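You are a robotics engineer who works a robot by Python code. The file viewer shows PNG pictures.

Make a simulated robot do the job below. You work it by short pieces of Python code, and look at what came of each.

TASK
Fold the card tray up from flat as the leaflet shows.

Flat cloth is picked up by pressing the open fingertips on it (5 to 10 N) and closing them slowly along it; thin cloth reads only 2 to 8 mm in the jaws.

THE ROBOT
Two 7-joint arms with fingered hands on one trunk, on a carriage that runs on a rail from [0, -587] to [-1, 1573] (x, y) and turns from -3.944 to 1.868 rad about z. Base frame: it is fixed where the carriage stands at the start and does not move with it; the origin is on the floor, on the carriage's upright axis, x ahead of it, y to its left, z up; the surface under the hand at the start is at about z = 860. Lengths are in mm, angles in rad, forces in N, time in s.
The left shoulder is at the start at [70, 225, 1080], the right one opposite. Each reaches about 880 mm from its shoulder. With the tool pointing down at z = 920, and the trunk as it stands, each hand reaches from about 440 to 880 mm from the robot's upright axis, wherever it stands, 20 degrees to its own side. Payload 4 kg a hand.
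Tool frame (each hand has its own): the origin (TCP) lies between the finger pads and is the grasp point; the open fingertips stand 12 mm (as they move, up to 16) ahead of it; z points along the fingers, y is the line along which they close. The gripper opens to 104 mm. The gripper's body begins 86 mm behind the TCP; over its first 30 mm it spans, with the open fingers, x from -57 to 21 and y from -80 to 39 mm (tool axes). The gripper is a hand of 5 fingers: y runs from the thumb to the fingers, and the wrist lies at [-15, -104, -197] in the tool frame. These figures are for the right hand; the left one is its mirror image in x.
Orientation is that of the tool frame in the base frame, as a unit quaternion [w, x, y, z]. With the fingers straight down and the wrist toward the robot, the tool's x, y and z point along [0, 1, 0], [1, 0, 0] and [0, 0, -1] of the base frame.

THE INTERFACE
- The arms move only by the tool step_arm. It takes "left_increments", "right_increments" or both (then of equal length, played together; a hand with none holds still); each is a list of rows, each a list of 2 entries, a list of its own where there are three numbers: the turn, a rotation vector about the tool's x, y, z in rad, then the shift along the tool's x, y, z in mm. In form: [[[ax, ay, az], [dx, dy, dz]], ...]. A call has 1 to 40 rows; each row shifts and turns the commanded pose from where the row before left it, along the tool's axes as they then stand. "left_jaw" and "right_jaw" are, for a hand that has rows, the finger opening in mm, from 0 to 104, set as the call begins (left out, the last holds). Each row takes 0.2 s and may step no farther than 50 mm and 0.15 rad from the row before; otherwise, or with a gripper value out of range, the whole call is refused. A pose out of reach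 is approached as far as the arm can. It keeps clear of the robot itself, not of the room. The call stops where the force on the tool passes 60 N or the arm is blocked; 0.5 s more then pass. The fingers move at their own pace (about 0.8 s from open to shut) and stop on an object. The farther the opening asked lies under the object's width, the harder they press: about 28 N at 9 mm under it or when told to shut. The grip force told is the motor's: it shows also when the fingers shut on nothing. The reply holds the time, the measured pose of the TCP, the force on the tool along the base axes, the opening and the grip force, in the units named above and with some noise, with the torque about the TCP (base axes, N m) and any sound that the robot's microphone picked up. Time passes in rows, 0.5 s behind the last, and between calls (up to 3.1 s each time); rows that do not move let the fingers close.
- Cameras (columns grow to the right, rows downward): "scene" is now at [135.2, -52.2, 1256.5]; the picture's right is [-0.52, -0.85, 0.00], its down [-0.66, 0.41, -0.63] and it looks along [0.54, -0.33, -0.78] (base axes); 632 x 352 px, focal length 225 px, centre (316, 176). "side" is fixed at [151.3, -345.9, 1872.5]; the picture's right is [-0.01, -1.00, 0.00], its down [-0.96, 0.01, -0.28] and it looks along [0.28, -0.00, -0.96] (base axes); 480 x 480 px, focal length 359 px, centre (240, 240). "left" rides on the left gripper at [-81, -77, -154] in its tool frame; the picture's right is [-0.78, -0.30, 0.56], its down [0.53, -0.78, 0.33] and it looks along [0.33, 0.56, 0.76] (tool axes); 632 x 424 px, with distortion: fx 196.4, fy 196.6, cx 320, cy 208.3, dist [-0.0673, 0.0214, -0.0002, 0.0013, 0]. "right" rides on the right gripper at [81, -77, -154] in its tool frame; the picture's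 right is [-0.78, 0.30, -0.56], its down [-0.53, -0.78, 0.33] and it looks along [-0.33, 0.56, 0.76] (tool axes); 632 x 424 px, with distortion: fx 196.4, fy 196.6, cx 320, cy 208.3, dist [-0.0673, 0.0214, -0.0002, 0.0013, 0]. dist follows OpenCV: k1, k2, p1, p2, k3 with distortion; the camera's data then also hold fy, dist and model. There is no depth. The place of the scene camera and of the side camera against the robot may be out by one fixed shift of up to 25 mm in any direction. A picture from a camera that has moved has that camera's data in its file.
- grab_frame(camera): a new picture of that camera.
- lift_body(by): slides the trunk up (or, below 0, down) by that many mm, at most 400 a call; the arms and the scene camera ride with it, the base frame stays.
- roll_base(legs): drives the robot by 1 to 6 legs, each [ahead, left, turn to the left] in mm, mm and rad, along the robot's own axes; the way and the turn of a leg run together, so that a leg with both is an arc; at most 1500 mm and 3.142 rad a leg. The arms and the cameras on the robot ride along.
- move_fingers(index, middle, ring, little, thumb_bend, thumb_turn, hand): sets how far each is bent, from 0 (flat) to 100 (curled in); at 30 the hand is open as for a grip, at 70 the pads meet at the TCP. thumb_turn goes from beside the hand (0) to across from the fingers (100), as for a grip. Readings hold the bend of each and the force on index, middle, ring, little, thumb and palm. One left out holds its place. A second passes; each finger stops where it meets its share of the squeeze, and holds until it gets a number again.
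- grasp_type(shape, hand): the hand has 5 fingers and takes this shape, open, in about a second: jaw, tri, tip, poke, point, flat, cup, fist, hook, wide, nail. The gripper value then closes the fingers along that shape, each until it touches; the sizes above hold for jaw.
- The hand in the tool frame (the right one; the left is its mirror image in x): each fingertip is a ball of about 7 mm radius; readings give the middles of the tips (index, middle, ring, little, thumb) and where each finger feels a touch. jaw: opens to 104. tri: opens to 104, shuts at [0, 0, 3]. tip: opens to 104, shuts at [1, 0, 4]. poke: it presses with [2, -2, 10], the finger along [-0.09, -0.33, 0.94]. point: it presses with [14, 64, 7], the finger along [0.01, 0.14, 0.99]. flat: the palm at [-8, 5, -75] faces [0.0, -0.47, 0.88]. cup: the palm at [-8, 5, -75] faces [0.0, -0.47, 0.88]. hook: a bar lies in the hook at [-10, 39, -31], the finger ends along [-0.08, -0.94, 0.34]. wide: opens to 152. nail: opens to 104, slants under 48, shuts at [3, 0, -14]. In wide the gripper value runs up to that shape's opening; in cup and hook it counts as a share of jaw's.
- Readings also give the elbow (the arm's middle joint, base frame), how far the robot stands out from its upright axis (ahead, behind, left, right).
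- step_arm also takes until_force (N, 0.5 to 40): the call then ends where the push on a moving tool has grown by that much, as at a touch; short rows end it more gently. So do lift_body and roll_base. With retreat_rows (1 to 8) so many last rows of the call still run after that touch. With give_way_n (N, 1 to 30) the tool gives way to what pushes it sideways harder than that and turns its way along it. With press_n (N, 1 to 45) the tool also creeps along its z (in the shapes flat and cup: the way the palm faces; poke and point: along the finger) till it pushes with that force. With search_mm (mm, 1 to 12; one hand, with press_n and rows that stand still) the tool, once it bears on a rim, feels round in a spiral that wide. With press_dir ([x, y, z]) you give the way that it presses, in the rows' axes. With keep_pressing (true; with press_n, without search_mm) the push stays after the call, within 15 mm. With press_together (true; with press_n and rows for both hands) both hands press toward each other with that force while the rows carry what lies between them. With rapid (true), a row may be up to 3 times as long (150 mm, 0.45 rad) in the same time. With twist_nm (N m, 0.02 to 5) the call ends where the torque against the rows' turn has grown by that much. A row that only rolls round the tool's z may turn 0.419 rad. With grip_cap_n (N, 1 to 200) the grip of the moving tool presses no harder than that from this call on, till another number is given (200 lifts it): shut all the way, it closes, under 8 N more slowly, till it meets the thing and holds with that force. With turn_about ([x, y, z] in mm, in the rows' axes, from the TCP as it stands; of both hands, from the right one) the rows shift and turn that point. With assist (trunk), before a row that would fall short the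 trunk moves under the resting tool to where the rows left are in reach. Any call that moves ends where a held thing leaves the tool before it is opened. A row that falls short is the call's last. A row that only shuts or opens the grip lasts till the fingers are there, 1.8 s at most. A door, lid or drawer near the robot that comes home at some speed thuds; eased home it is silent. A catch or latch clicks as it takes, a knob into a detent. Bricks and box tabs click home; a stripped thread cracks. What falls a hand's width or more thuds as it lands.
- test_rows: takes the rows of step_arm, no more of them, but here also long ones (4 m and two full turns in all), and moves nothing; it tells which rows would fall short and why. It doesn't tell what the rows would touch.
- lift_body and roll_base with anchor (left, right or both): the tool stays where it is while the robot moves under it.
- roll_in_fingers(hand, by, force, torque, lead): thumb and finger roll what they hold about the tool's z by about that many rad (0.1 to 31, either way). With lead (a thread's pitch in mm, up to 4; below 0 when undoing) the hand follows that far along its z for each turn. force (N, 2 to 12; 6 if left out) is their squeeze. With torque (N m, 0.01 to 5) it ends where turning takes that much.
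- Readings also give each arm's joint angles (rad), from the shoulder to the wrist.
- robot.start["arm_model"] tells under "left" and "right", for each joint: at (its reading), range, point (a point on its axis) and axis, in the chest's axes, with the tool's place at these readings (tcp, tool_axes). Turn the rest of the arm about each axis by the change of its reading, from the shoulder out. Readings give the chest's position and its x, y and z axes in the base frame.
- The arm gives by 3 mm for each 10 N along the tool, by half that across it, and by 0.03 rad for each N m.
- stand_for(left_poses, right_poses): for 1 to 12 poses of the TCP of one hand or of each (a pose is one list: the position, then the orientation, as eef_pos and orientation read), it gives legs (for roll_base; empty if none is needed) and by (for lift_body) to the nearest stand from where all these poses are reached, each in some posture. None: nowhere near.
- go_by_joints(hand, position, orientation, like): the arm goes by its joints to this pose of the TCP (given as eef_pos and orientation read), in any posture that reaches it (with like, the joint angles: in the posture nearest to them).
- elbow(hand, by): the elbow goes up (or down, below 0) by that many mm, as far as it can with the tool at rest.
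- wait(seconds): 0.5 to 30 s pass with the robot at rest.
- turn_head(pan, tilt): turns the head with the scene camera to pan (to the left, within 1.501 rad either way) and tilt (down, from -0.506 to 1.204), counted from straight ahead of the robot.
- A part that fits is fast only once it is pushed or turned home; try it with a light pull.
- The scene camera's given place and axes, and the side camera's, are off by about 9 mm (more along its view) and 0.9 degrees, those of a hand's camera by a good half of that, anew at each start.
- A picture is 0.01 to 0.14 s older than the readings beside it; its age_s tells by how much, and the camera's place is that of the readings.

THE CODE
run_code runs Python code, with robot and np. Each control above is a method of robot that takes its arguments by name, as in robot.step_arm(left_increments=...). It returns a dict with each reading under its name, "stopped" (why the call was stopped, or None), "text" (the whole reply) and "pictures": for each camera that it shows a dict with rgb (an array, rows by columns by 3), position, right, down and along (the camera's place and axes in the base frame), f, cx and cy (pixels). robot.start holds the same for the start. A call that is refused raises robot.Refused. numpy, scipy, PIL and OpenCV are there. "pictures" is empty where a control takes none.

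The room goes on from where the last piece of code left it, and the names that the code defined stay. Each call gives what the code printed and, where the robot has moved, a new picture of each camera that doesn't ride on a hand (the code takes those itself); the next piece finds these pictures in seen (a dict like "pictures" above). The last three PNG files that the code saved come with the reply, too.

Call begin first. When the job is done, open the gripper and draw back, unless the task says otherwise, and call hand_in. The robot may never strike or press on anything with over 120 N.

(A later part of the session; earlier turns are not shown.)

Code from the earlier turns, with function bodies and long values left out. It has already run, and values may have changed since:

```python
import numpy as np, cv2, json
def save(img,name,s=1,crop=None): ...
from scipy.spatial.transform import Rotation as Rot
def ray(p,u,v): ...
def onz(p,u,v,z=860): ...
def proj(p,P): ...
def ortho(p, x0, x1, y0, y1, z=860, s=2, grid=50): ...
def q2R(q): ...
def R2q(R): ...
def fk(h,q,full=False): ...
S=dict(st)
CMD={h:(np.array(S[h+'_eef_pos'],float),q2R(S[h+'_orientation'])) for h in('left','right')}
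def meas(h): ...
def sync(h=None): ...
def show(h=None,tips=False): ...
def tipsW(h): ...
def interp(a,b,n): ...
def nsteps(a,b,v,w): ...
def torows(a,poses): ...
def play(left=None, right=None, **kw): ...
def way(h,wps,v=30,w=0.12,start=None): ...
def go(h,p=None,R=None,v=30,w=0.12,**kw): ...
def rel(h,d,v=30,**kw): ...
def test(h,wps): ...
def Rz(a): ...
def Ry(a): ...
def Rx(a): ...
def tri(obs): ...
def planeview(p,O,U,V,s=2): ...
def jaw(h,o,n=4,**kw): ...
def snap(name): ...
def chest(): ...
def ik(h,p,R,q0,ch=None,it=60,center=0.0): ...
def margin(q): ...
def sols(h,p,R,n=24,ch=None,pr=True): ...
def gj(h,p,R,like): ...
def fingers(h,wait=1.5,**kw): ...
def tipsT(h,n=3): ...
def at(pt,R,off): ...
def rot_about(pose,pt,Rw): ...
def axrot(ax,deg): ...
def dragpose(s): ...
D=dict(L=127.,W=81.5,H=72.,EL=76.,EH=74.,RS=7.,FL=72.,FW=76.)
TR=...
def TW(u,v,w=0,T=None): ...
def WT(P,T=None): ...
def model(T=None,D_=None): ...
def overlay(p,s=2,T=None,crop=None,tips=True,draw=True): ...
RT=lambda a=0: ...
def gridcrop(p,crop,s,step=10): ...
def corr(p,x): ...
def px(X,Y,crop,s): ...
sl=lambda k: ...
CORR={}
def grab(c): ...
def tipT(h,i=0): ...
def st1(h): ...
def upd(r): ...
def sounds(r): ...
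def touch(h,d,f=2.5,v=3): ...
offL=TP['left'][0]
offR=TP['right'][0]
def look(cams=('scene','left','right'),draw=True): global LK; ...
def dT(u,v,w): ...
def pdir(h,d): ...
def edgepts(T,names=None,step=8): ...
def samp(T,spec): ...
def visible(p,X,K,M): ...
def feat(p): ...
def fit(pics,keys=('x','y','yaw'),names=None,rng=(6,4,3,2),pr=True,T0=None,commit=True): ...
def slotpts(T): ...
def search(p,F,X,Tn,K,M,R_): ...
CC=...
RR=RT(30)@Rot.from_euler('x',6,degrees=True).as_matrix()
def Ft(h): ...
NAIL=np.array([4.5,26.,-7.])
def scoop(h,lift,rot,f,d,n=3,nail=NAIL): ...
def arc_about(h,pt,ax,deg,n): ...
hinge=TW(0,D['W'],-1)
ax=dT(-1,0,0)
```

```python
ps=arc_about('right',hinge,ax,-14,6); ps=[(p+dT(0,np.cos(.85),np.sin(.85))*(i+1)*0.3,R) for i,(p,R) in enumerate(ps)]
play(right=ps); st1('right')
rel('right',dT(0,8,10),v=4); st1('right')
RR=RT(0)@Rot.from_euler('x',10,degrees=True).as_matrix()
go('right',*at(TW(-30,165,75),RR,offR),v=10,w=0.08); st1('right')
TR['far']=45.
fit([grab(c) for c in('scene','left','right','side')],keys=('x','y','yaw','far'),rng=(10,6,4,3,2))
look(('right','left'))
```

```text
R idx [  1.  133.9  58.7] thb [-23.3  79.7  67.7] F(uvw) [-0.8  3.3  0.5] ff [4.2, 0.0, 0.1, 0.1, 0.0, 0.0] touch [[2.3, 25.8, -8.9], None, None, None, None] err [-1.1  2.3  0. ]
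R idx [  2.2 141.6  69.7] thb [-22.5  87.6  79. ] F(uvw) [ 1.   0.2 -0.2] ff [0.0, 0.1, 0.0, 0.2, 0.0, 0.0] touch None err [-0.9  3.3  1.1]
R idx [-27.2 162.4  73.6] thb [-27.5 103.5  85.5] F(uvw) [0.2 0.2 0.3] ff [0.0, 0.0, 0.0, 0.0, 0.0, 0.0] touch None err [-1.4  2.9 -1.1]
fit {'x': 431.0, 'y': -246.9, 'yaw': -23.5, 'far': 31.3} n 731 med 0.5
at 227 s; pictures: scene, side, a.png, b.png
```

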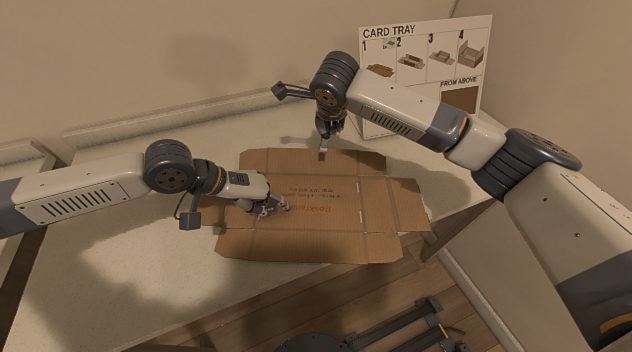

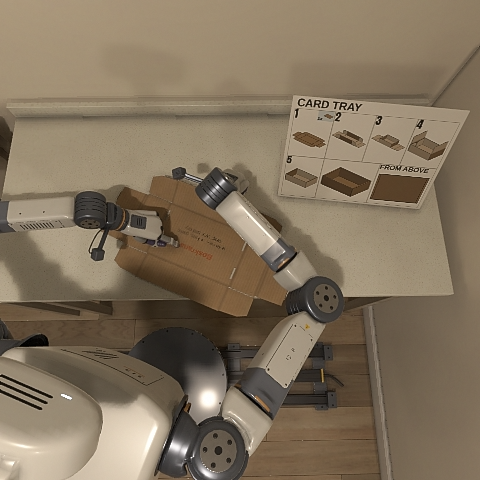

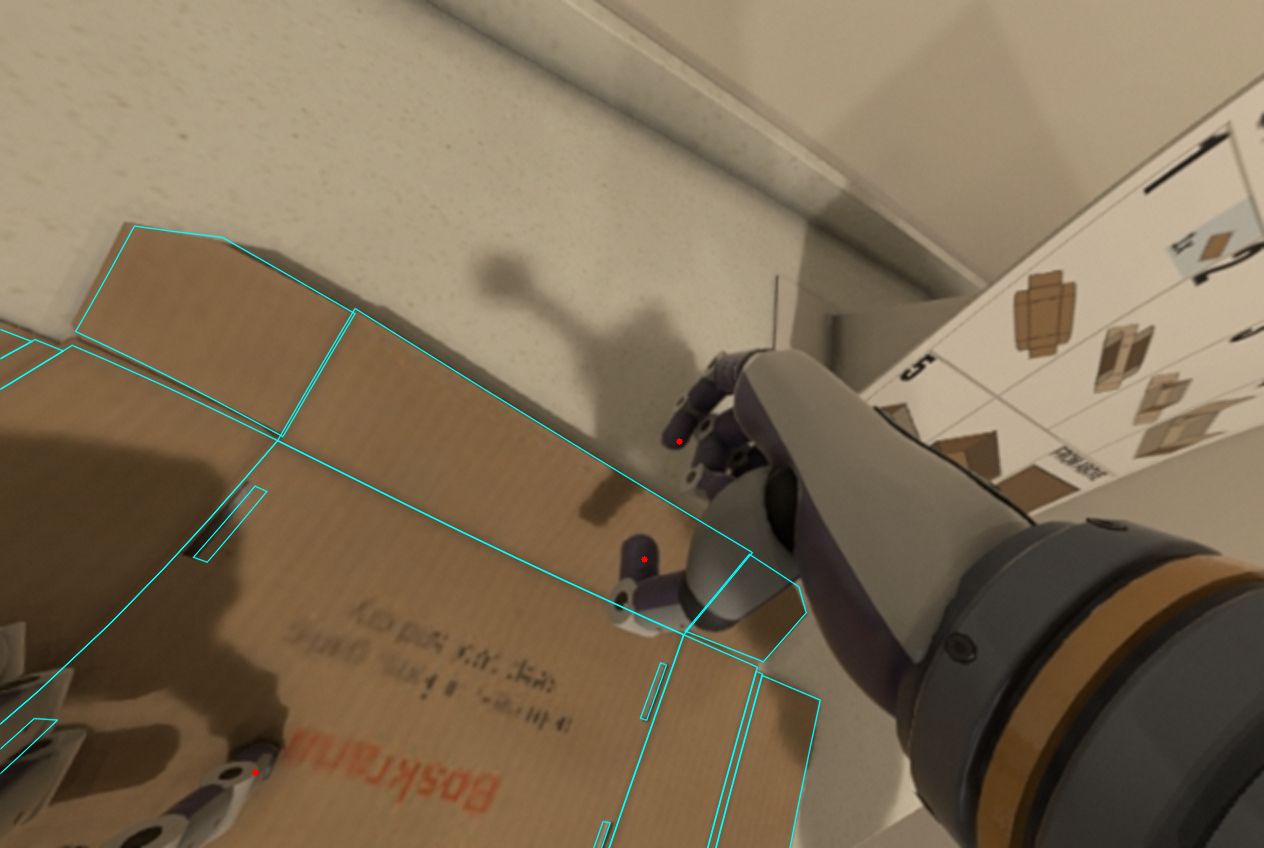

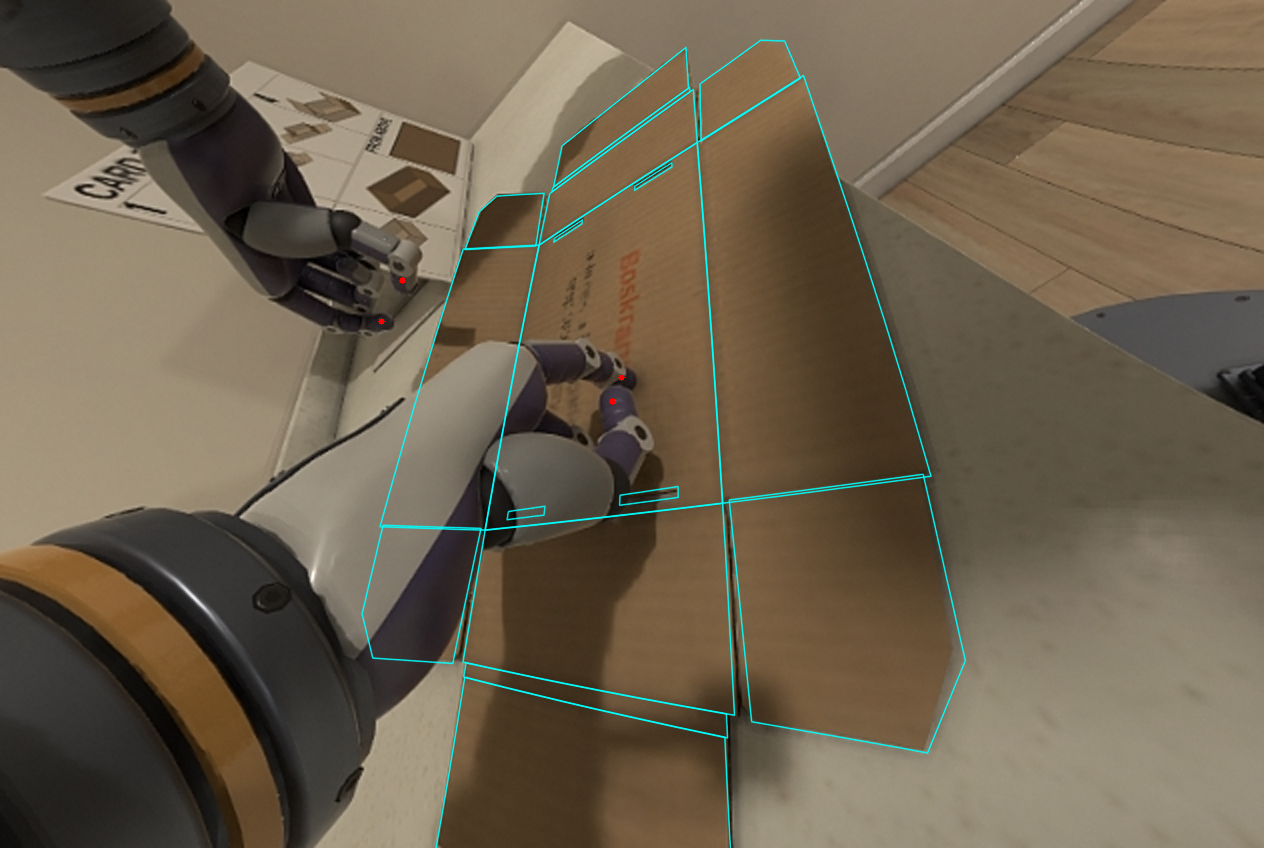

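```python
def lift_off(h,d=25):
    sync(h); p=CMD[h][0]+np.array([0,0,d])
    for i in range(3):
        r=go(h,p,None,v=6)
        if not r['stopped']: break
def hold(h,u,v,R,off,f=14,hi=25):
    go(h,*at(TW(u,v,hi),R,off),v=20); touch(h,[0,0,-hi],3); CMD[h]=(CMD[h][0],R)
    play(**{h:[CMD[h]]*8},press_n=f,press_dir=pdir(h,[0,0,-1]),keep_pressing=True); st1(h)
RR=RT(30)@Rot.from_euler('x',6,degrees=True).as_matrix()
go('right',*at(TW(-25,168,70),RR,offR),v=15)
lift_off('left',20)
RL=RT(-40); hold('left',60,5,RL,offL,15)
fit([grab(c) for c in('scene','left','right','side')],keys=('x','y','yaw','far'))
def wallpt(sv,u,th,r,gap=8.5):
    c,s=np.cos(np.radians(th)),np.sin(np.radians(th)); return TW(u,sv*(D['W']+r*c+gap*s),-1+r*s-gap*c)
play(right=way('right',[at(TW(-25,165,22),RR,offR),at(wallpt(1,-25,TR['far']-3,63),RR,offR)],v=8)); st1('right')
def sweep(h,R,off,fn,a0,a1,step=15,sub=3.,pr=True):
    for a in np.arange(a0,a1,step if a1>a0 else -step):
        b=min(a+step,a1) if a1>a0 else max(a-step,a1); n=max(1,int(round(abs(b-a)/sub)))
        r=play(**{h:[at(fn(t),R(t) if callable(R) else R,off) for t in np.linspace(a,b,n+1)[1:]]})
        if pr: print('a %.0f tip'%b,WT(meas(h)[0]+meas(h)[1]@off),'F',Ft(h),'ff',S[h+'_finger forces'],'other',Ft('left' if h=='right' else 'right'))
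        if r['stopped'] or np.linalg.norm(Ft(h))>14: print('abort'); return False
    return True
sweep('right',RR,offR,lambda t:wallpt(1,-25,t,63),TR['far']-3,122)
TR['far']=120.
fit([grab(c) for c in('scene','left','right','side')],keys=('x','y','yaw','far'),rng=(10,6,4,3,2))
look(('scene',))
```

```text
STOPPED stopped in row 5 (left hand): the force on the tool changed by as much as was asked; the commanded pose now lies on the row's line, as far along as the tool got
L idx [60.5  6.4  7. ] thb [ 78.5 -21.8  33.8] F(uvw) [ 3.6 -2.9 14.7] ff [14.2, 0.0, 0.1, 0.0, 0.1, 0.0] touch [[-17.4, 67.0, 4.8], None, None, None, None] err [0. 0. 0.]
fit {'x': 430.1, 'y': -246.4, 'yaw': -23.6, 'far': 31.9} n 669 med 0.54
R idx [-22.3 145.2  21.8] thb [-53.7  90.7  30.8] F(uvw) [-0.3  8.9  3.2] ff [4.6, 8.1, 0.0, 0.0, 0.0, 0.0] touch [[0.9, 33.4, -18.8], [-10.6, 27.8, -23.1], None, None, None] err [ 2.7 -0.3  1.5]
a 44 tip [-23.5 136.6  37.2] F [-0.2  9.   4.5] ff [10.5, 11.9, 0.1, 0.0, 0.1, 0.0] other [ 3.3 -3.2 14.4]
a 59 tip [-23.4 124.3  50.4] F [0.3 8.7 4.5] ff [16.5, 14.9, 0.0, 0.1, 0.0, 0.0] other [ 2.6 -3.4 14.4]
a 74 tip [-22.  110.2  59.8] F [2.6 7.3 5.2] ff [12.6, 13.1, 0.1, 0.0, 0.1, 0.0] other [ 2.7 -2.7 13.1]
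a 89 tip [-23.2  94.1  63.2] F [0.2 4.5 3.9] ff [7.1, 5.6, 0.0, 0.0, 0.1, 0.0] other [ 1.7 -2.2 14.7]
a 104 tip [-23.8  75.5  61.1] F [-1.2  3.6  2.1] ff [4.1, 0.1, 0.0, 0.0, 0.0, 0.1] other [ 1.6 -1.3 15.4]
a 119 tip [-22.6  59.3  59.5] F [-1.3  5.8  0.6] ff [4.7, 0.1, 0.1, 0.0, 0.1, 0.0] other [ 3.5 -2.2 15.4]
a 122 tip [-23.3  57.3  58. ] F [0.8 4.7 1.4] ff [4.6, 0.1, 0.0, 0.1, 0.0, 0.0] other [ 1.8 -1.1 14.6]
fit {'x': 431.4, 'y': -247.2, 'yaw': -23.7, 'far': 124.2} n 695 med 0.72
at 247 s; pictures: scene, side, a.png
```

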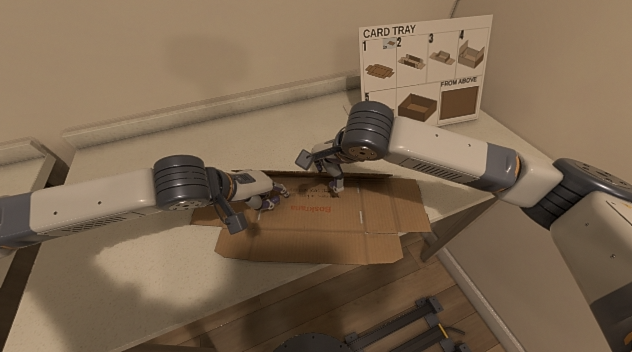

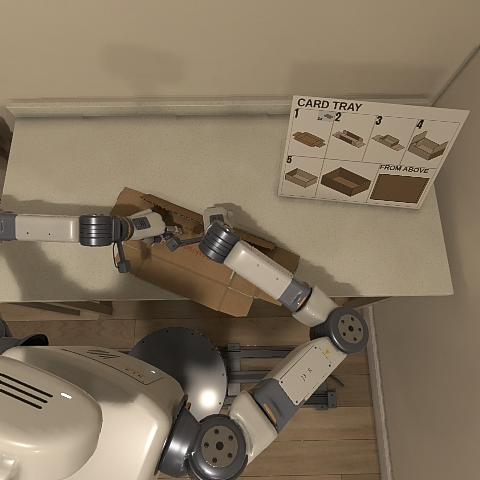

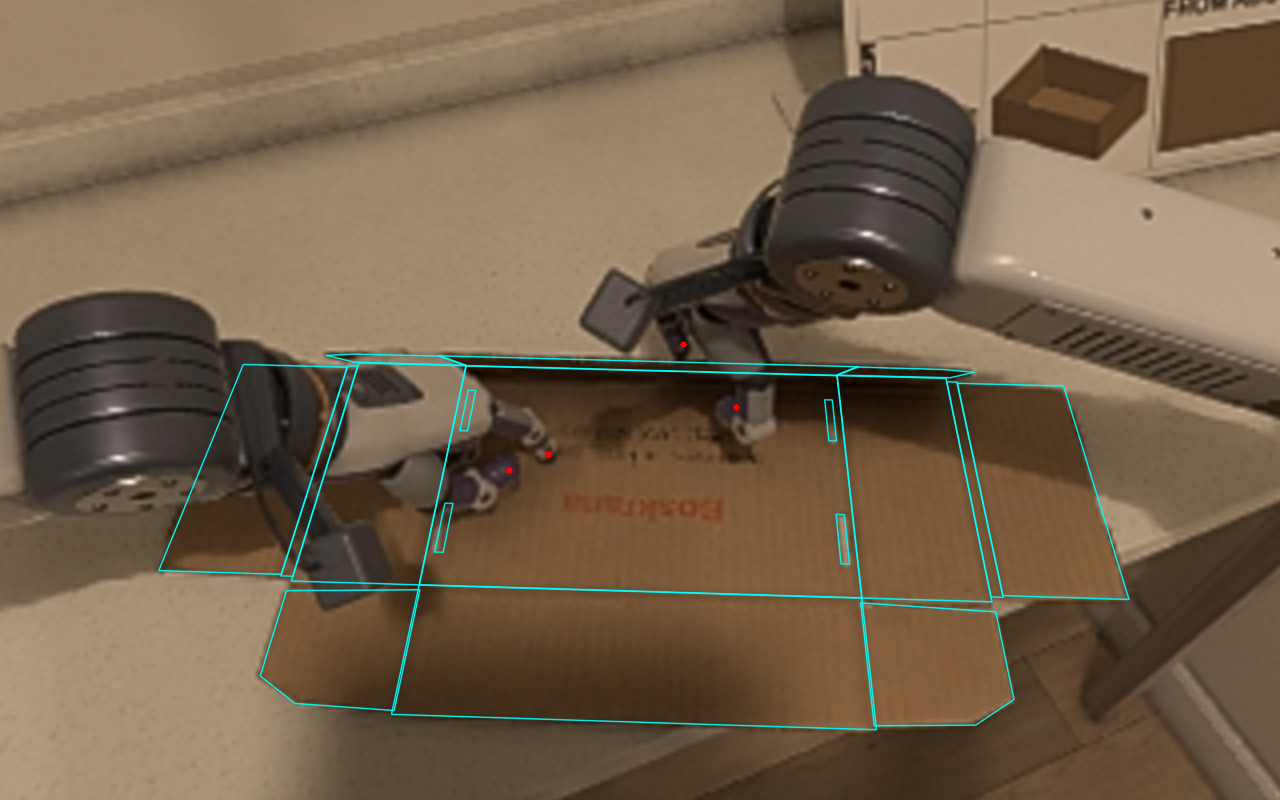

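```python
sweep('right',RR,offR,lambda t:wallpt(1,-25,t,64),122,72,step=10)
rel('right',dT(0,5,35),v=8)
TR['far']=90.
fit([grab(c) for c in('scene','left','right','side')],keys=('x','y','yaw','far'),rng=(10,6,4,3,2))
upd(robot.wait(seconds=5))
fit([grab(c) for c in('scene','left','right','side')],keys=('x','y','yaw','far'),rng=(4,3,2))
look(('right',))
```

```text
a 112 tip [-23.4  65.6  62.1] F [-1.2  2.5  1.3] ff [2.3, 0.0, 0.0, 0.0, 0.0, 0.1] other [ 2.  -2.7 14.5]
a 102 tip [-22.6  75.   63.6] F [0.5 1.9 0.9] ff [1.1, 0.1, 0.0, 0.0, 0.1, 0.1] other [ 1.5 -0.3 14.2]
a 92 tip [-21.6  85.4  63.4] F [-0.8  0.8  0.5] ff [0.4, 0.1, 0.0, 0.0, 0.0, 0.1] other [ 1.3 -0.2 15.3]
a 82 tip [-21.7  97.5  62. ] F [1.4 0.7 0.8] ff [0.0, 1.6, 0.0, 0.0, 0.1, 0.1] other [ 0.8  0.6 13.1]
a 72 tip [-22.2 108.4  59.6] F [-0.7  1.4  5.1] ff [0.0, 4.5, 0.1, 0.1, 0.0, 0.0] other [ 0.8  0.6 14.1]
fit {'x': 431.2, 'y': -246.3, 'yaw': -23.8, 'far': 76.6} n 642 med 0.57
fit {'x': 430.3, 'y': -245.8, 'yaw': -23.7, 'far': 75.6} n 622 med 0.5
at 260 s; pictures: scene, side, a.png
```

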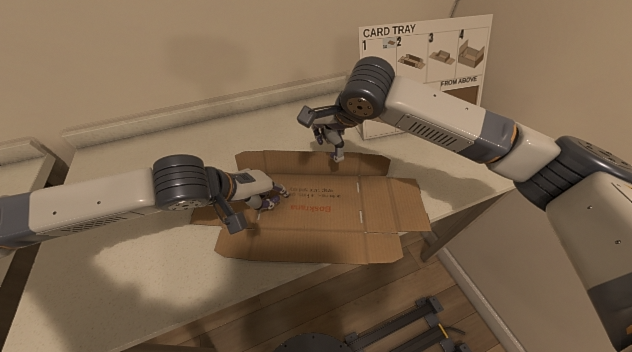

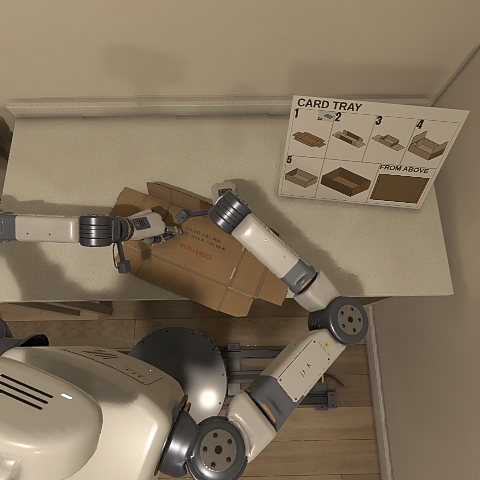

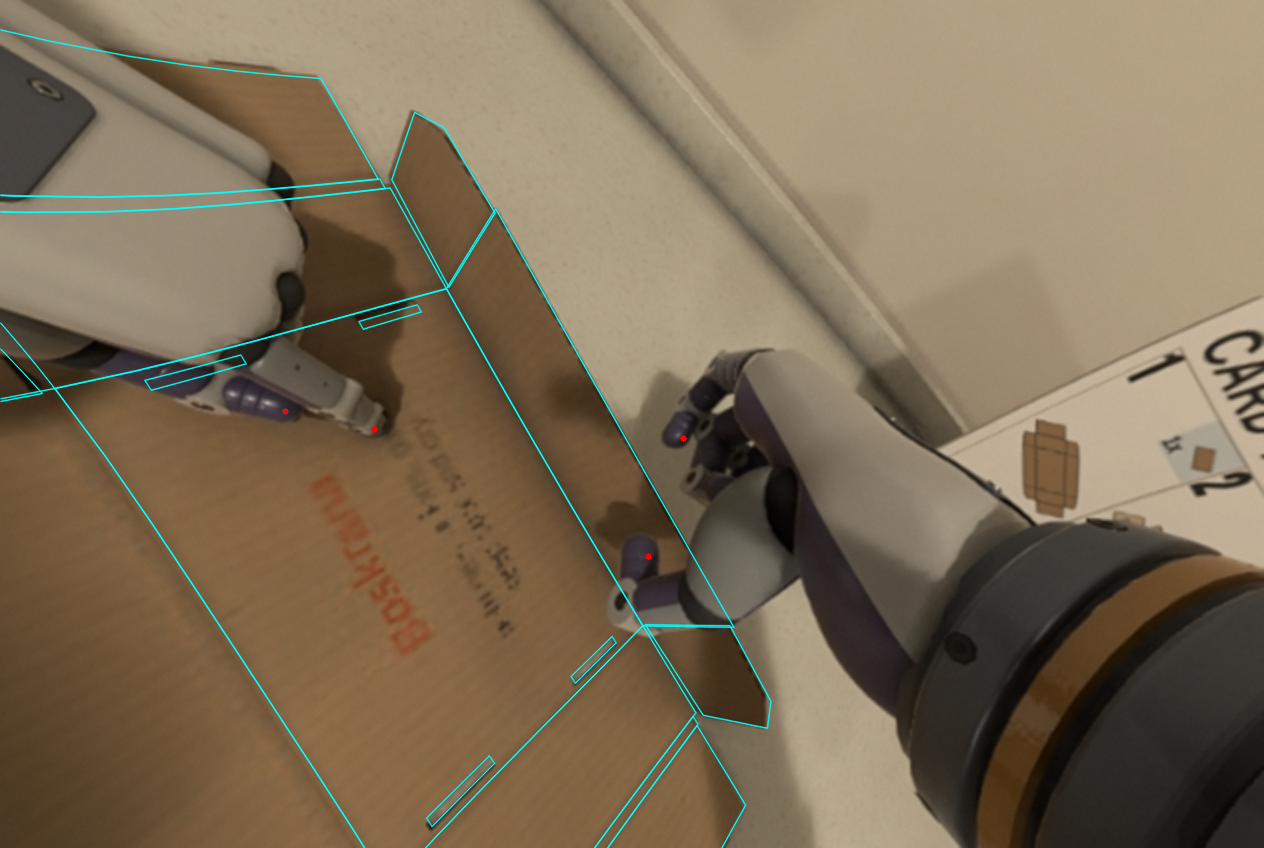

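```python
rel('right',dT(0,0,25),v=10)
upd(robot.grasp_type(shape='point',hand='right')); upd(robot.wait(seconds=1.5))
lift_off('left',15); hold('left',60,-25,RL,offL,14,hi=20)
PT={'right':tipsT('right')[0],'left':offL}; print(PT)
RR=RT(30)
play(right=way('right',[at(TW(-25,125,100),RR,PT['right']),at(wallpt(1,-25,66,62),RR,PT['right'])],v=10))
sweep('right',RR,PT['right'],lambda t:wallpt(1,-25,t,61,8),66,138,step=18)
def cams4(): return [grab(c) for c in('scene','left','right','side')]
TR['far']=135.
fit(cams4(),keys=('x','y','yaw','far'),rng=(10,6,4,3,2))
upd(robot.wait(seconds=2)); st1('right')
sweep('right',RR,PT['right'],lambda t:wallpt(1,-25,t,61,8),138,78,step=12)
rel('right',dT(0,5,45),v=8)
TR['far']=90.
fit(cams4(),keys=('x','y','yaw','far'),rng=(10,6,4,3,2))
```

```text
STOPPED stopped in row 4 (left hand): the force on the tool changed by as much as was asked; the commanded pose now lies on the row's line, as far along as the tool got
L idx [ 60.1 -24.1   6.9] thb [ 78.6 -52.5  34.3] F(uvw) [ 4.3 -3.2 13.9] ff [13.1, 0.0, 0.0, 0.0, 0.0, 0.1] touch [[-16.1, 66.5, 4.8], None, None, None, None] err [0. 0. 0.]
{'right': array([13.5, 63.4,  0.2]), 'left': array([-14. ,  62.3,   0.4])}
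a 84 tip [-20.2  95.2  59.8] F [ 0.6  1.3 -0.6] ff [0.7, 0.0, 0.0, 0.1, 0.0, 0.1] other [ 4.7 -1.8 12.6]
a 102 tip [-21.9  75.9  60.7] F [ 0.7  2.8 -0.1] ff [1.8, 0.0, 0.0, 0.0, 0.0, 0.0] other [ 3.2 -1.9 13.7]
a 120 tip [-19.7  58.   56.6] F [-0.1  3.8  0.1] ff [3.3, 0.0, 0.1, 0.0, 0.0, 0.1] other [ 3.4 -2.7 13.7]
a 138 tip [-22.2  41.2  47.9] F [-0.6  5.5  2.3] ff [5.4, 0.0, 0.0, 0.0, 0.0, 0.0] other [ 2.8 -1.3 12.6]
fit {'x': 430.0, 'y': -246.5, 'yaw': -23.7, 'far': 135.2} n 741 med 0.64
R idx [-21.7  38.8  48.1] thb [-33.2  10.1  74.9] F(uvw) [-0.1  5.6  3.3] ff [5.5, 0.1, 0.0, 0.0, 0.0, 0.0] touch [[15.5, 58.4, 2.9], None, None, None, None] err [1.4 2.9 2.1]
a 126 tip [-22.   50.8  56.2] F [0.9 2.2 1. ] ff [2.1, 0.1, 0.1, 0.0, 0.0, 0.0] other [ 2.5 -2.4 14.2]
a 114 tip [-21.3  63.1  59.5] F [1.2 1.4 0.8] ff [0.8, 0.0, 0.0, 0.0, 0.0, 0.0] other [ 1.9 -2.1 13.3]
a 102 tip [-21.   73.3  60.6] F [ 0.1  0.1 -0.2] ff [0.1, 0.0, 0.1, 0.0, 0.0, 0.0] other [ 1.7 -1.8 13.6]
a 90 tip [-22.3  87.3  59.9] F [-1.  -0.2  0.1] ff [0.1, 0.0, 0.1, 0.1, 0.0, 0.0] other [ 2.1 -1.7 13. ]
a 78 tip [-21.5 101.1  56.7] F [-0.7  0.7 -0.3] ff [0.0, 0.1, 0.0, 0.1, 0.1, 0.0] other [ 1.2 -0.6 13.4]
fit {'x': 429.3, 'y': -247.0, 'yaw': -24.1, 'far': 102.2} n 774 med 0.5
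at 289 s; pictures: scene, side
```

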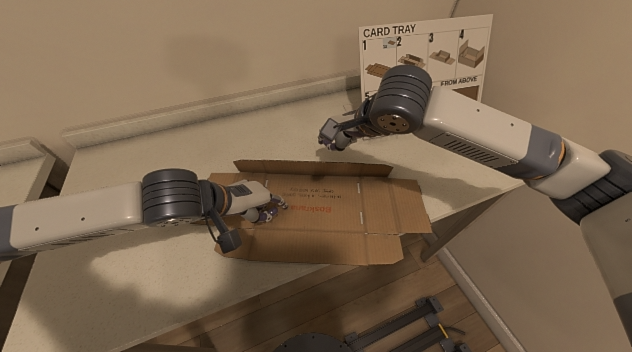

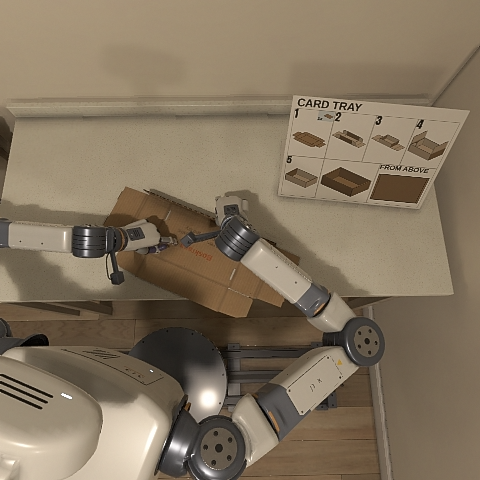

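```python
lift_off('left',30); go('left',*at(TW(130,-20,150),RL,offL)); go('right',*at(TW(-60,60,170),RT(20),PT['right']))
upd(robot.grasp_type(shape='nail',hand='right')); jaw('right',45,8)
def base_to(y,hd):
    x0,y0,h0=S['robot x, y, heading']; d=np.array([0-x0,y-y0]); c,s=np.cos(h0),np.sin(h0)
    legs=[]
    if abs(y-y0)>8: legs.append([float(c*d[0]+s*d[1]),float(-s*d[0]+c*d[1]),0.])
    if abs(hd-h0)>0.01: legs.append([0.,0.,float(hd-h0)])
    r=upd(robot.roll_base(legs=legs)); sync(); print(S['robot x, y, heading'],r['stopped'])
base_to(180,-0.74)
def aim_head():
    x0,y0,h0=S['robot x, y, heading']; c=TW(0,0,30)
    pan=np.arctan2(c[1]-y0,c[0]-x0)-h0; d=np.hypot(c[0]-x0,c[1]-y0)-140
    upd(robot.turn_head(pan=float(pan),tilt=float(min(1.2,np.arctan2(S['chest position'][2]+175-c[2],d)))))
aim_head()
offT=tipsT('right')[4]; print(offT)
def tiltx(R,a): return R@Rot.from_euler('x',a,degrees=True).as_matrix()
RR=tiltx(RT(0),-27); RL=RT(-90)
print(WT(at(TW(-112,-146,-13),RR,offT)[0]+np.array(S['right_fingertips'])@RR.T), TW(-112,-146,-13),TW(-112,-154,0))
test('right',[at(TW(-112,-180,60),RR,offT),at(TW(-112,-180,-13),RR,offT),at(TW(-112,-146,-13),RR,offT),at(TW(-112,-100,65),RR,offT),at(TW(-112,-45,58),tiltx(RT(0),-10),offT)])
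test('left',[at(TW(-30,-5,120),RL,offL),at(TW(-30,-5,7),RL,offL)])
fit(cams4(),keys=('x','y','yaw','far'))
```

```text
[-0.4, 183.8, -0.735] None
[  2.1 -29.9 -13.9]
[[-113.8  -93.4   13.1]
 [-122.7 -138.    28.6]
 [-138.8 -144.7   34.5]
 [-149.8 -149.4   39.8]
 [-112.  -146.   -13. ]] [ 250.2 -289.5  848. ] [ 242.9 -286.2  861. ]
every row is in reach
right fingertips at the last pose, as now bent (base frame): [[395.0, -355.0, 929.0], [356.0, -348.0, 956.0], [345.0, -361.0, 965.0], [339.0, -370.0, 970.0], [342.0, -331.0, 919.0]]
every row is in reach
left fingertips at the last pose, as now bent (base frame): [[414.0, -272.0, 869.0], [463.0, -218.0, 927.0], [478.0, -221.0, 932.0], [489.0, -226.0, 936.0], [422.0, -241.0, 896.0]]
fit {'x': 429.0, 'y': -246.5, 'yaw': -24.3, 'far': 102.7} n 873 med 0.5
at 304 s; pictures: scene, side
```

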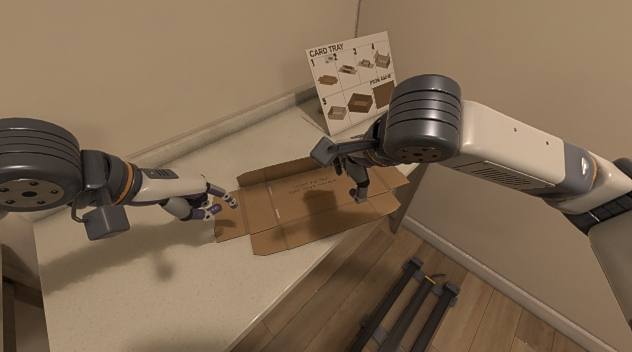

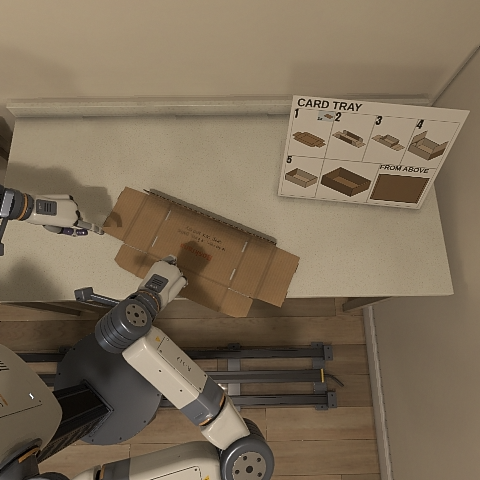

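```python
go('right',*at(TW(-112,-185,70),RR,offT)); show('right')
go('left',*at(TW(-30,-15,110),RL,offL)); hold('left',-30,-15,RL,offL,14)
go('right',*at(TW(-112,-180,-15),RR,offT),v=10); st1('right')
r=go('right',*at(TW(-112,-149,-15),RR,offT),v=5,until_force=3); st1('right')
look(('right',))
```

```text
right p [ 244.6 -286.3  933.1] err [1.1 1.7 0.9] rerr 0.003 F [0.3, -0.4, -0.5] M [0.01, 0.01, 0.01] open 42.7 ff [0.0, 0.0, 0.1, 0.0, 0.0, 0.0] q [0.74, 1.19, -1.14, 2.37, 0.12, -0.87, 1.21]
STOPPED stopped in row 9 (left hand): the force on the tool changed by as much as was asked; the commanded pose now lies on the row's line, as far along as the tool got
L idx [-30.2 -15.9   7.6] thb [  3.8 -19.7  32.1] F(uvw) [ 4.7 -0.6 13.8] ff [14.3, 0.0, 0.0, 0.0, 0.0, 0.1] touch [[-16.0, 66.9, 3.6], None, None, None, None] err [0. 0. 0.]
R idx [-112.  -126.2   10.6] thb [-110.3 -178.8  -15.5] F(uvw) [-0.4  1.7  0.6] ff [0.0, 0.0, 0.0, 0.0, 0.0, 0.1] touch None err [ 1.8  1.  -0.5]
R idx [-111.6  -95.1   10.8] thb [-109.9 -147.8  -15.2] F(uvw) [-0.5  0.2 -0.1] ff [0.0, 0.0, 0.1, 0.0, 0.1, 0.0] touch None err [ 1.9  1.4 -0.3]
at 318 s; pictures: scene, side, a.png
```

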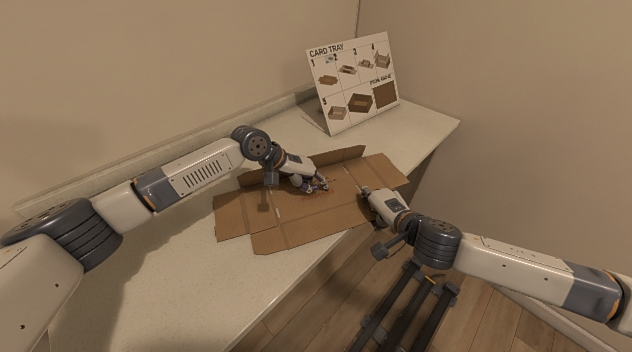

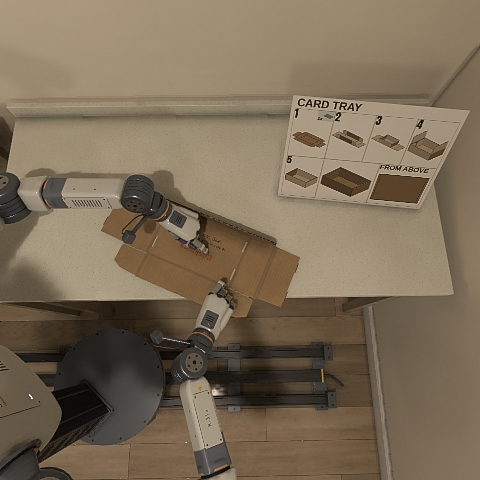

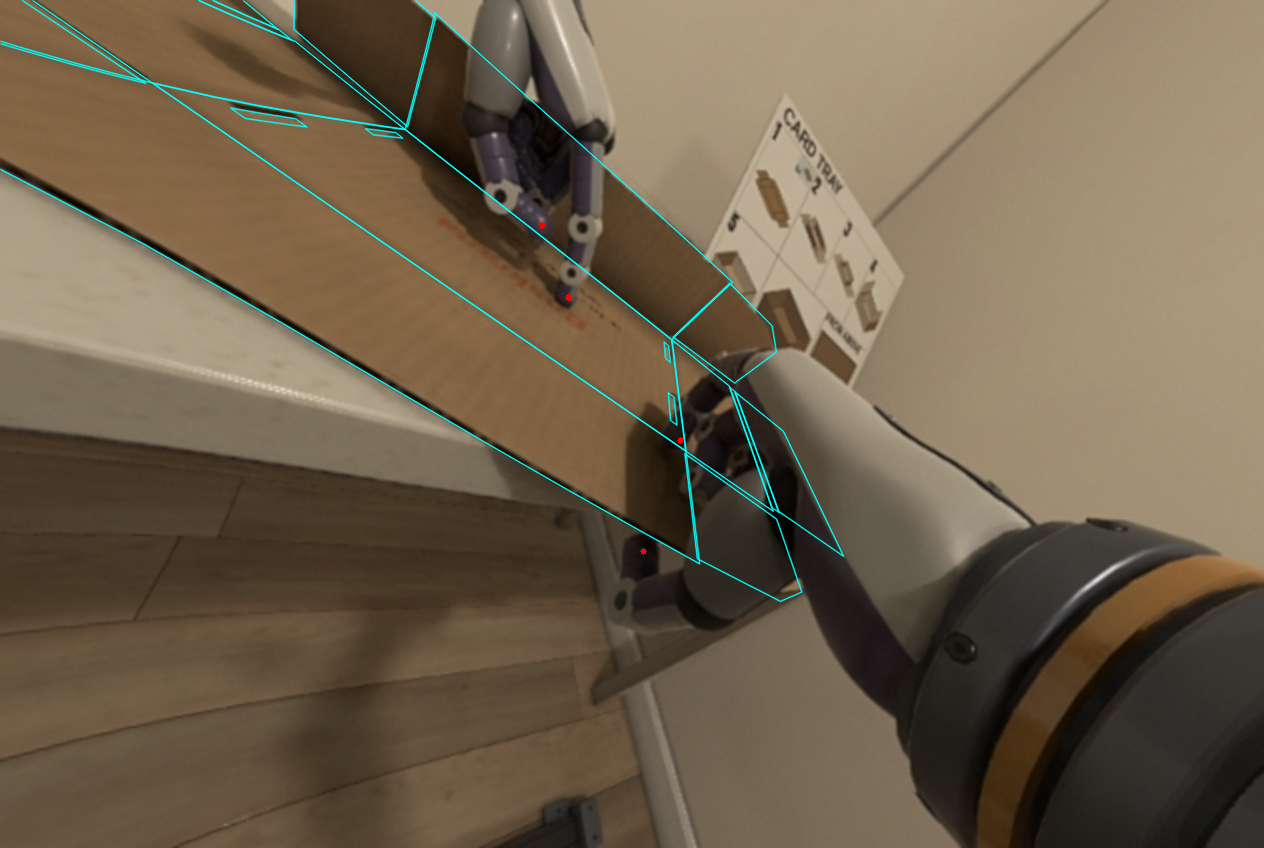

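```python
go('right',*at(TW(-112,-143,-13),RR,offT),v=4)
Rn=lambda t:tiltx(RT(0),-27+max(0,t-40)*0.25)
ok=sweep('right',Rn,offT,lambda t:wallpt(-1,-112,t,62,10),-1,59,step=12)
TR['near']=57.
fit(cams4(),keys=('x','y','yaw','near'),rng=(10,6,4,3,2))
if ok:
    sweep('right',Rn,offT,lambda t:wallpt(-1,-112,t,62,10),59,121,step=16)
    TR['near']=120.
    fit(cams4(),keys=('x','y','yaw','near'),rng=(10,6,4,3,2))
look(('right',))
```

```text
a 11 tip [-111. -144.    0.] F [-0.4  0.2 -3. ] ff [0.1, 0.0, 0.0, 0.0, 2.4, 0.0] other [ 2.6 -0.2 13.4]
a 23 tip [-111.4 -141.5   12.1] F [ 0.1  0.1 -5.3] ff [0.1, 0.0, 0.0, 0.1, 4.7, 0.0] other [ 1.9  1.2 13. ]
a 35 tip [-111.3 -138.3   24.3] F [ 0.1 -0.6 -6. ] ff [0.1, 0.1, 0.0, 0.0, 5.7, 0.0] other [ 2.3  0.  14.2]
a 47 tip [-110.5 -131.1   35.5] F [-0.5 -1.9 -5.1] ff [0.0, 0.1, 0.0, 0.1, 5.3, 0.0] other [ 2.3  0.6 14.4]
a 59 tip [-110.9 -121.4   44.1] F [-1.9 -2.9 -4.6] ff [0.1, 0.0, 0.1, 0.1, 4.7, 0.0] other [ 1.7 -0.  14. ]
fit {'x': 430.2, 'y': -247.5, 'yaw': -23.9, 'near': 52.7} n 714 med 0.71
a 75 tip [-110.8 -107.5   55.6] F [-0.  -3.5 -1.9] ff [0.0, 0.0, 0.0, 0.0, 4.6, 0.0] other [ 1.1  1.3 13.2]
a 91 tip [-110.4  -89.    60.4] F [-0.5 -4.3 -2. ] ff [0.0, 0.0, 0.0, 0.0, 3.6, 0.0] other [ 1.4  1.1 14.1]
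a 107 tip [-110.7  -73.5   61.7] F [ 0.4 -3.1 -0.7] ff [0.0, 0.0, 0.0, 0.0, 3.2, 0.1] other [-0.9  2.  13.7]
a 121 tip [-110.3  -58.5   58.7] F [ 0.1 -4.5  0.4] ff [0.0, 0.0, 0.1, 0.0, 4.5, 0.0] other [-1.1  1.9 13.2]
fit {'x': 429.0, 'y': -247.6, 'yaw': -23.8, 'near': 119.9} n 655 med 0.54
at 331 s; pictures: scene, side, a.png
```

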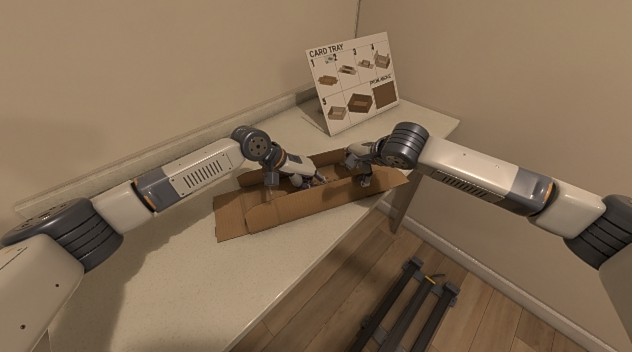

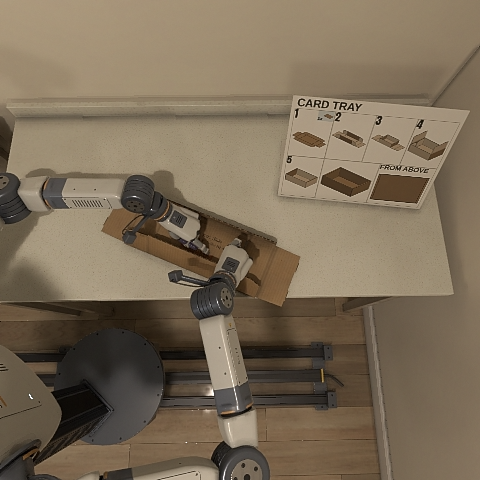

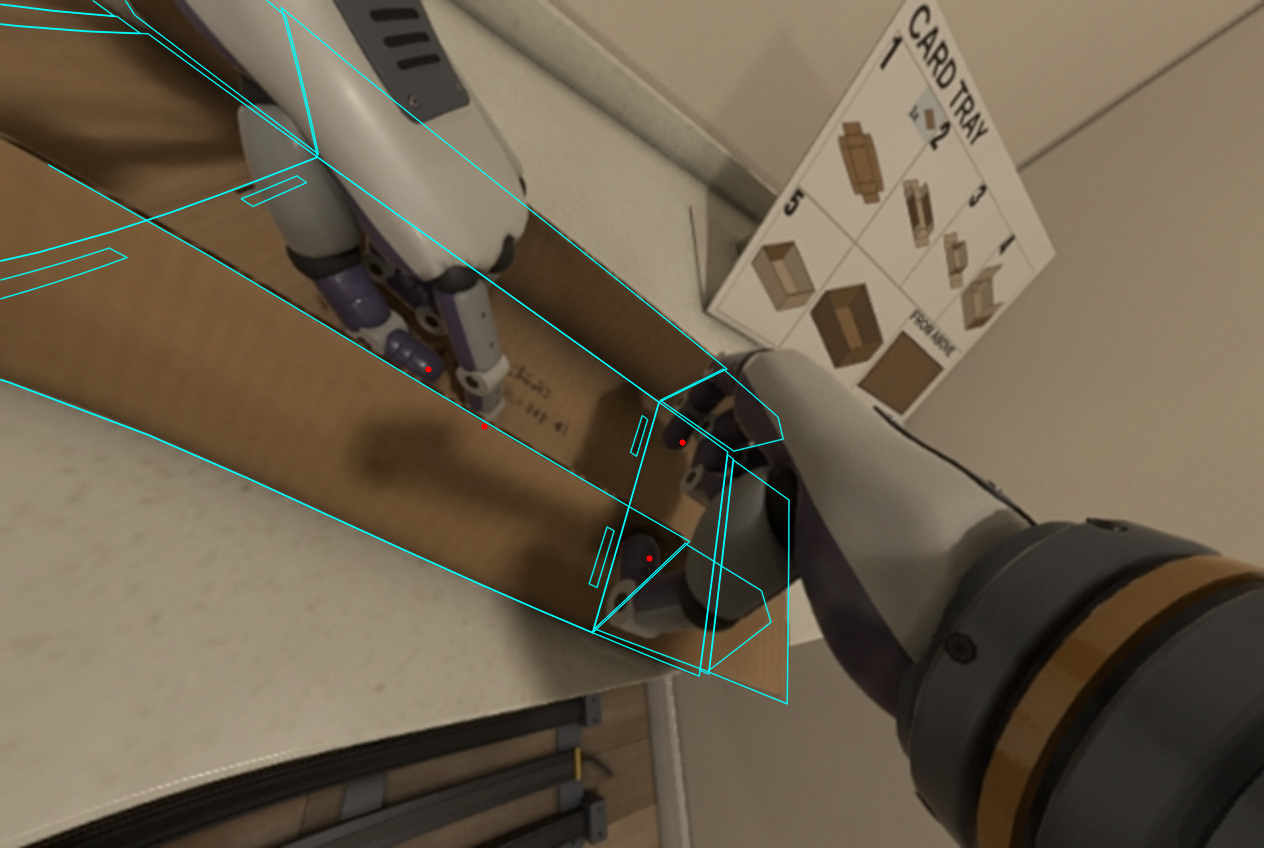

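```python
sweep('right',Rn(121),offT,lambda t:wallpt(-1,-112,t,64,10),121,123,step=16)
sweep('right',Rn(121),offT,lambda t:wallpt(-1,-112,t,66,10),123,80,step=11)
rel('right',dT(0,-3,50),v=8)
TR['near']=90.
fit(cams4(),keys=('x','y','yaw','near','far'),rng=(8,6,4,3,2))
```

```text
a 123 tip [-109.7  -54.2   59. ] F [ 0.1 -4.5  1.1] ff [0.1, 0.0, 0.1, 0.0, 4.2, 0.0] other [-0.   2.4 13.5]
a 112 tip [-110.1  -65.7   63.6] F [-0.3 -1.9  1.5] ff [0.0, 0.0, 0.0, 0.1, 2.0, 0.0] other [ 0.1  0.9 13.7]
a 101 tip [-110.6  -78.3   65.2] F [ 0.2 -2.6  0.8] ff [0.0, 0.0, 0.0, 0.0, 1.0, 0.1] other [-0.2  1.6 14.5]
a 90 tip [-111.5  -91.    65.4] F [0.2 0.1 0.4] ff [0.1, 0.0, 0.0, 0.0, 0.3, 0.0] other [-0.8  0.8 12.8]
a 80 tip [-110.8 -102.4   60.4] F [ 0.6 -0.6 -0.3] ff [0.1, 0.0, 0.0, 0.0, 0.0, 0.0] other [ 0.2  0.7 13.6]
fit {'x': 429.8, 'y': -247.5, 'yaw': -24.1, 'near': 90.4, 'far': 102.7} n 670 med 0.75
at 338 s; pictures: scene, side
```

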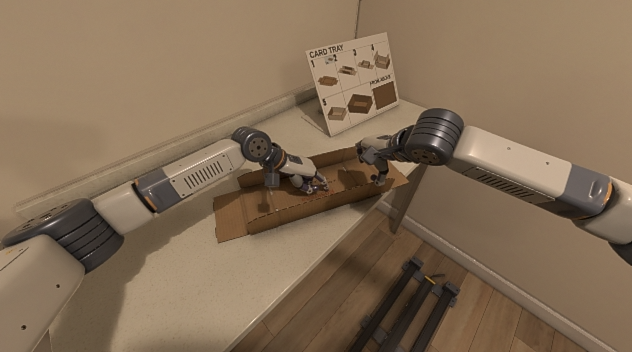

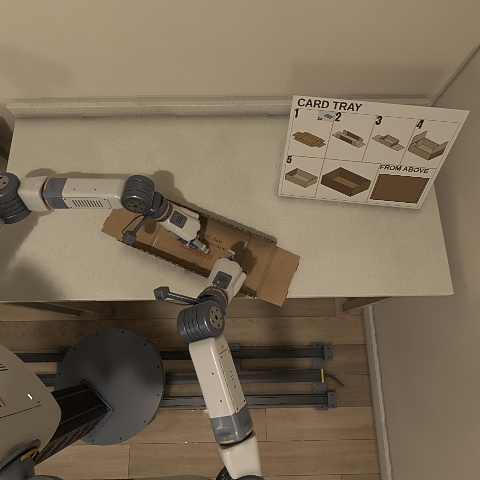

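```python
rel('right',dT(0,0,20),v=10)
upd(robot.grasp_type(shape='point',hand='right')); upd(robot.wait(seconds=1.5))
RR=RT(10)
play(right=way('right',[at(TW(-100,35,115),RR,PT['right']),at(wallpt(1,-100,112,60,-9),RR,PT['right'])],v=15))
def trim(h,R,sv,u,a0,a1,gap=-9):
    sweep(h,R,PT[h],lambda t:wallpt(sv,u,t,60,gap),a0,a1,step=40,pr=True)
    sweep(h,R,PT[h],lambda t:wallpt(sv,u,t,60,gap),a1,a0,step=40,pr=False)
    fit(cams4(),keys=('x','y','yaw','near','far'),rng=(8,6,4,3,2))
trim('right',RR,1,-100,112,84)
```

```text
a 84 tip [-97.7  78.2  58. ] F [ 1.1 -1.4 -0.3] ff [0.9, 0.1, 0.1, 0.1, 0.1, 0.0] other [ 1.4  1.6 14.3]
fit {'x': 429.8, 'y': -247.9, 'yaw': -24.0, 'near': 82.8, 'far': 91.5} n 687 med 0.55
at 349 s; pictures: scene, side
```

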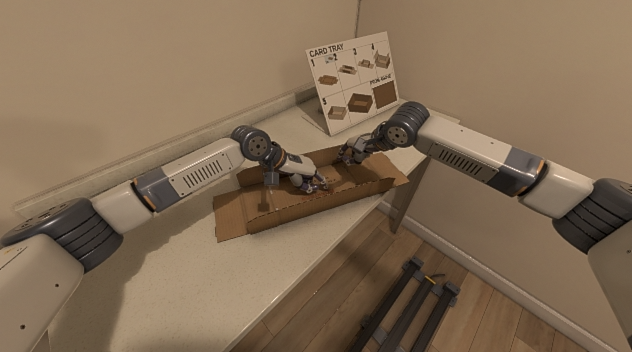

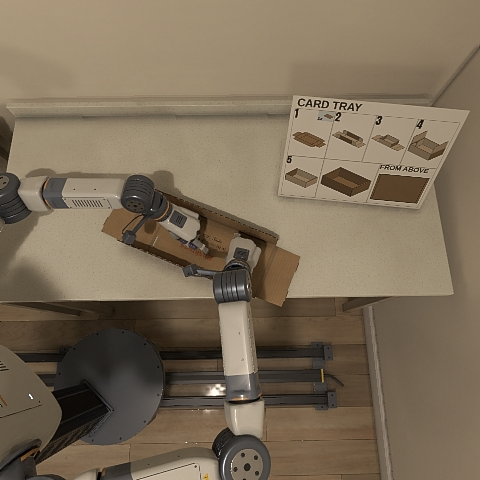

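```python
rel('right',dT(0,0,70),v=15)
fit(cams4(),keys=('x','y','yaw','near','far'),rng=(8,6,4,3,2))
upd(robot.wait(seconds=15))
C4=cams4()
fit(C4,keys=('x','y','yaw','near','far'),rng=(8,6,4,3,2))
for p in C4: fit([p],keys=('near','far'),commit=False,rng=(6,4,3))
look(('side','right'))
```

```text
fit {'x': 430.2, 'y': -248.1, 'yaw': -23.9, 'near': 82.2, 'far': 91.6} n 739 med 0.67
fit {'x': 430.0, 'y': -248.2, 'yaw': -23.9, 'near': 82.2, 'far': 91.7} n 751 med 0.57
fit {'near': 82.8, 'far': 93.3} n 268 med 0.75
fit {'near': 82.3, 'far': 92.3} n 155 med 0.74
fit {'near': 81.6, 'far': 91.5} n 147 med 0.28
fit {'near': 81.9, 'far': 90.7} n 186 med 0.5
at 366 s; pictures: scene, side, a.png, b.png
```

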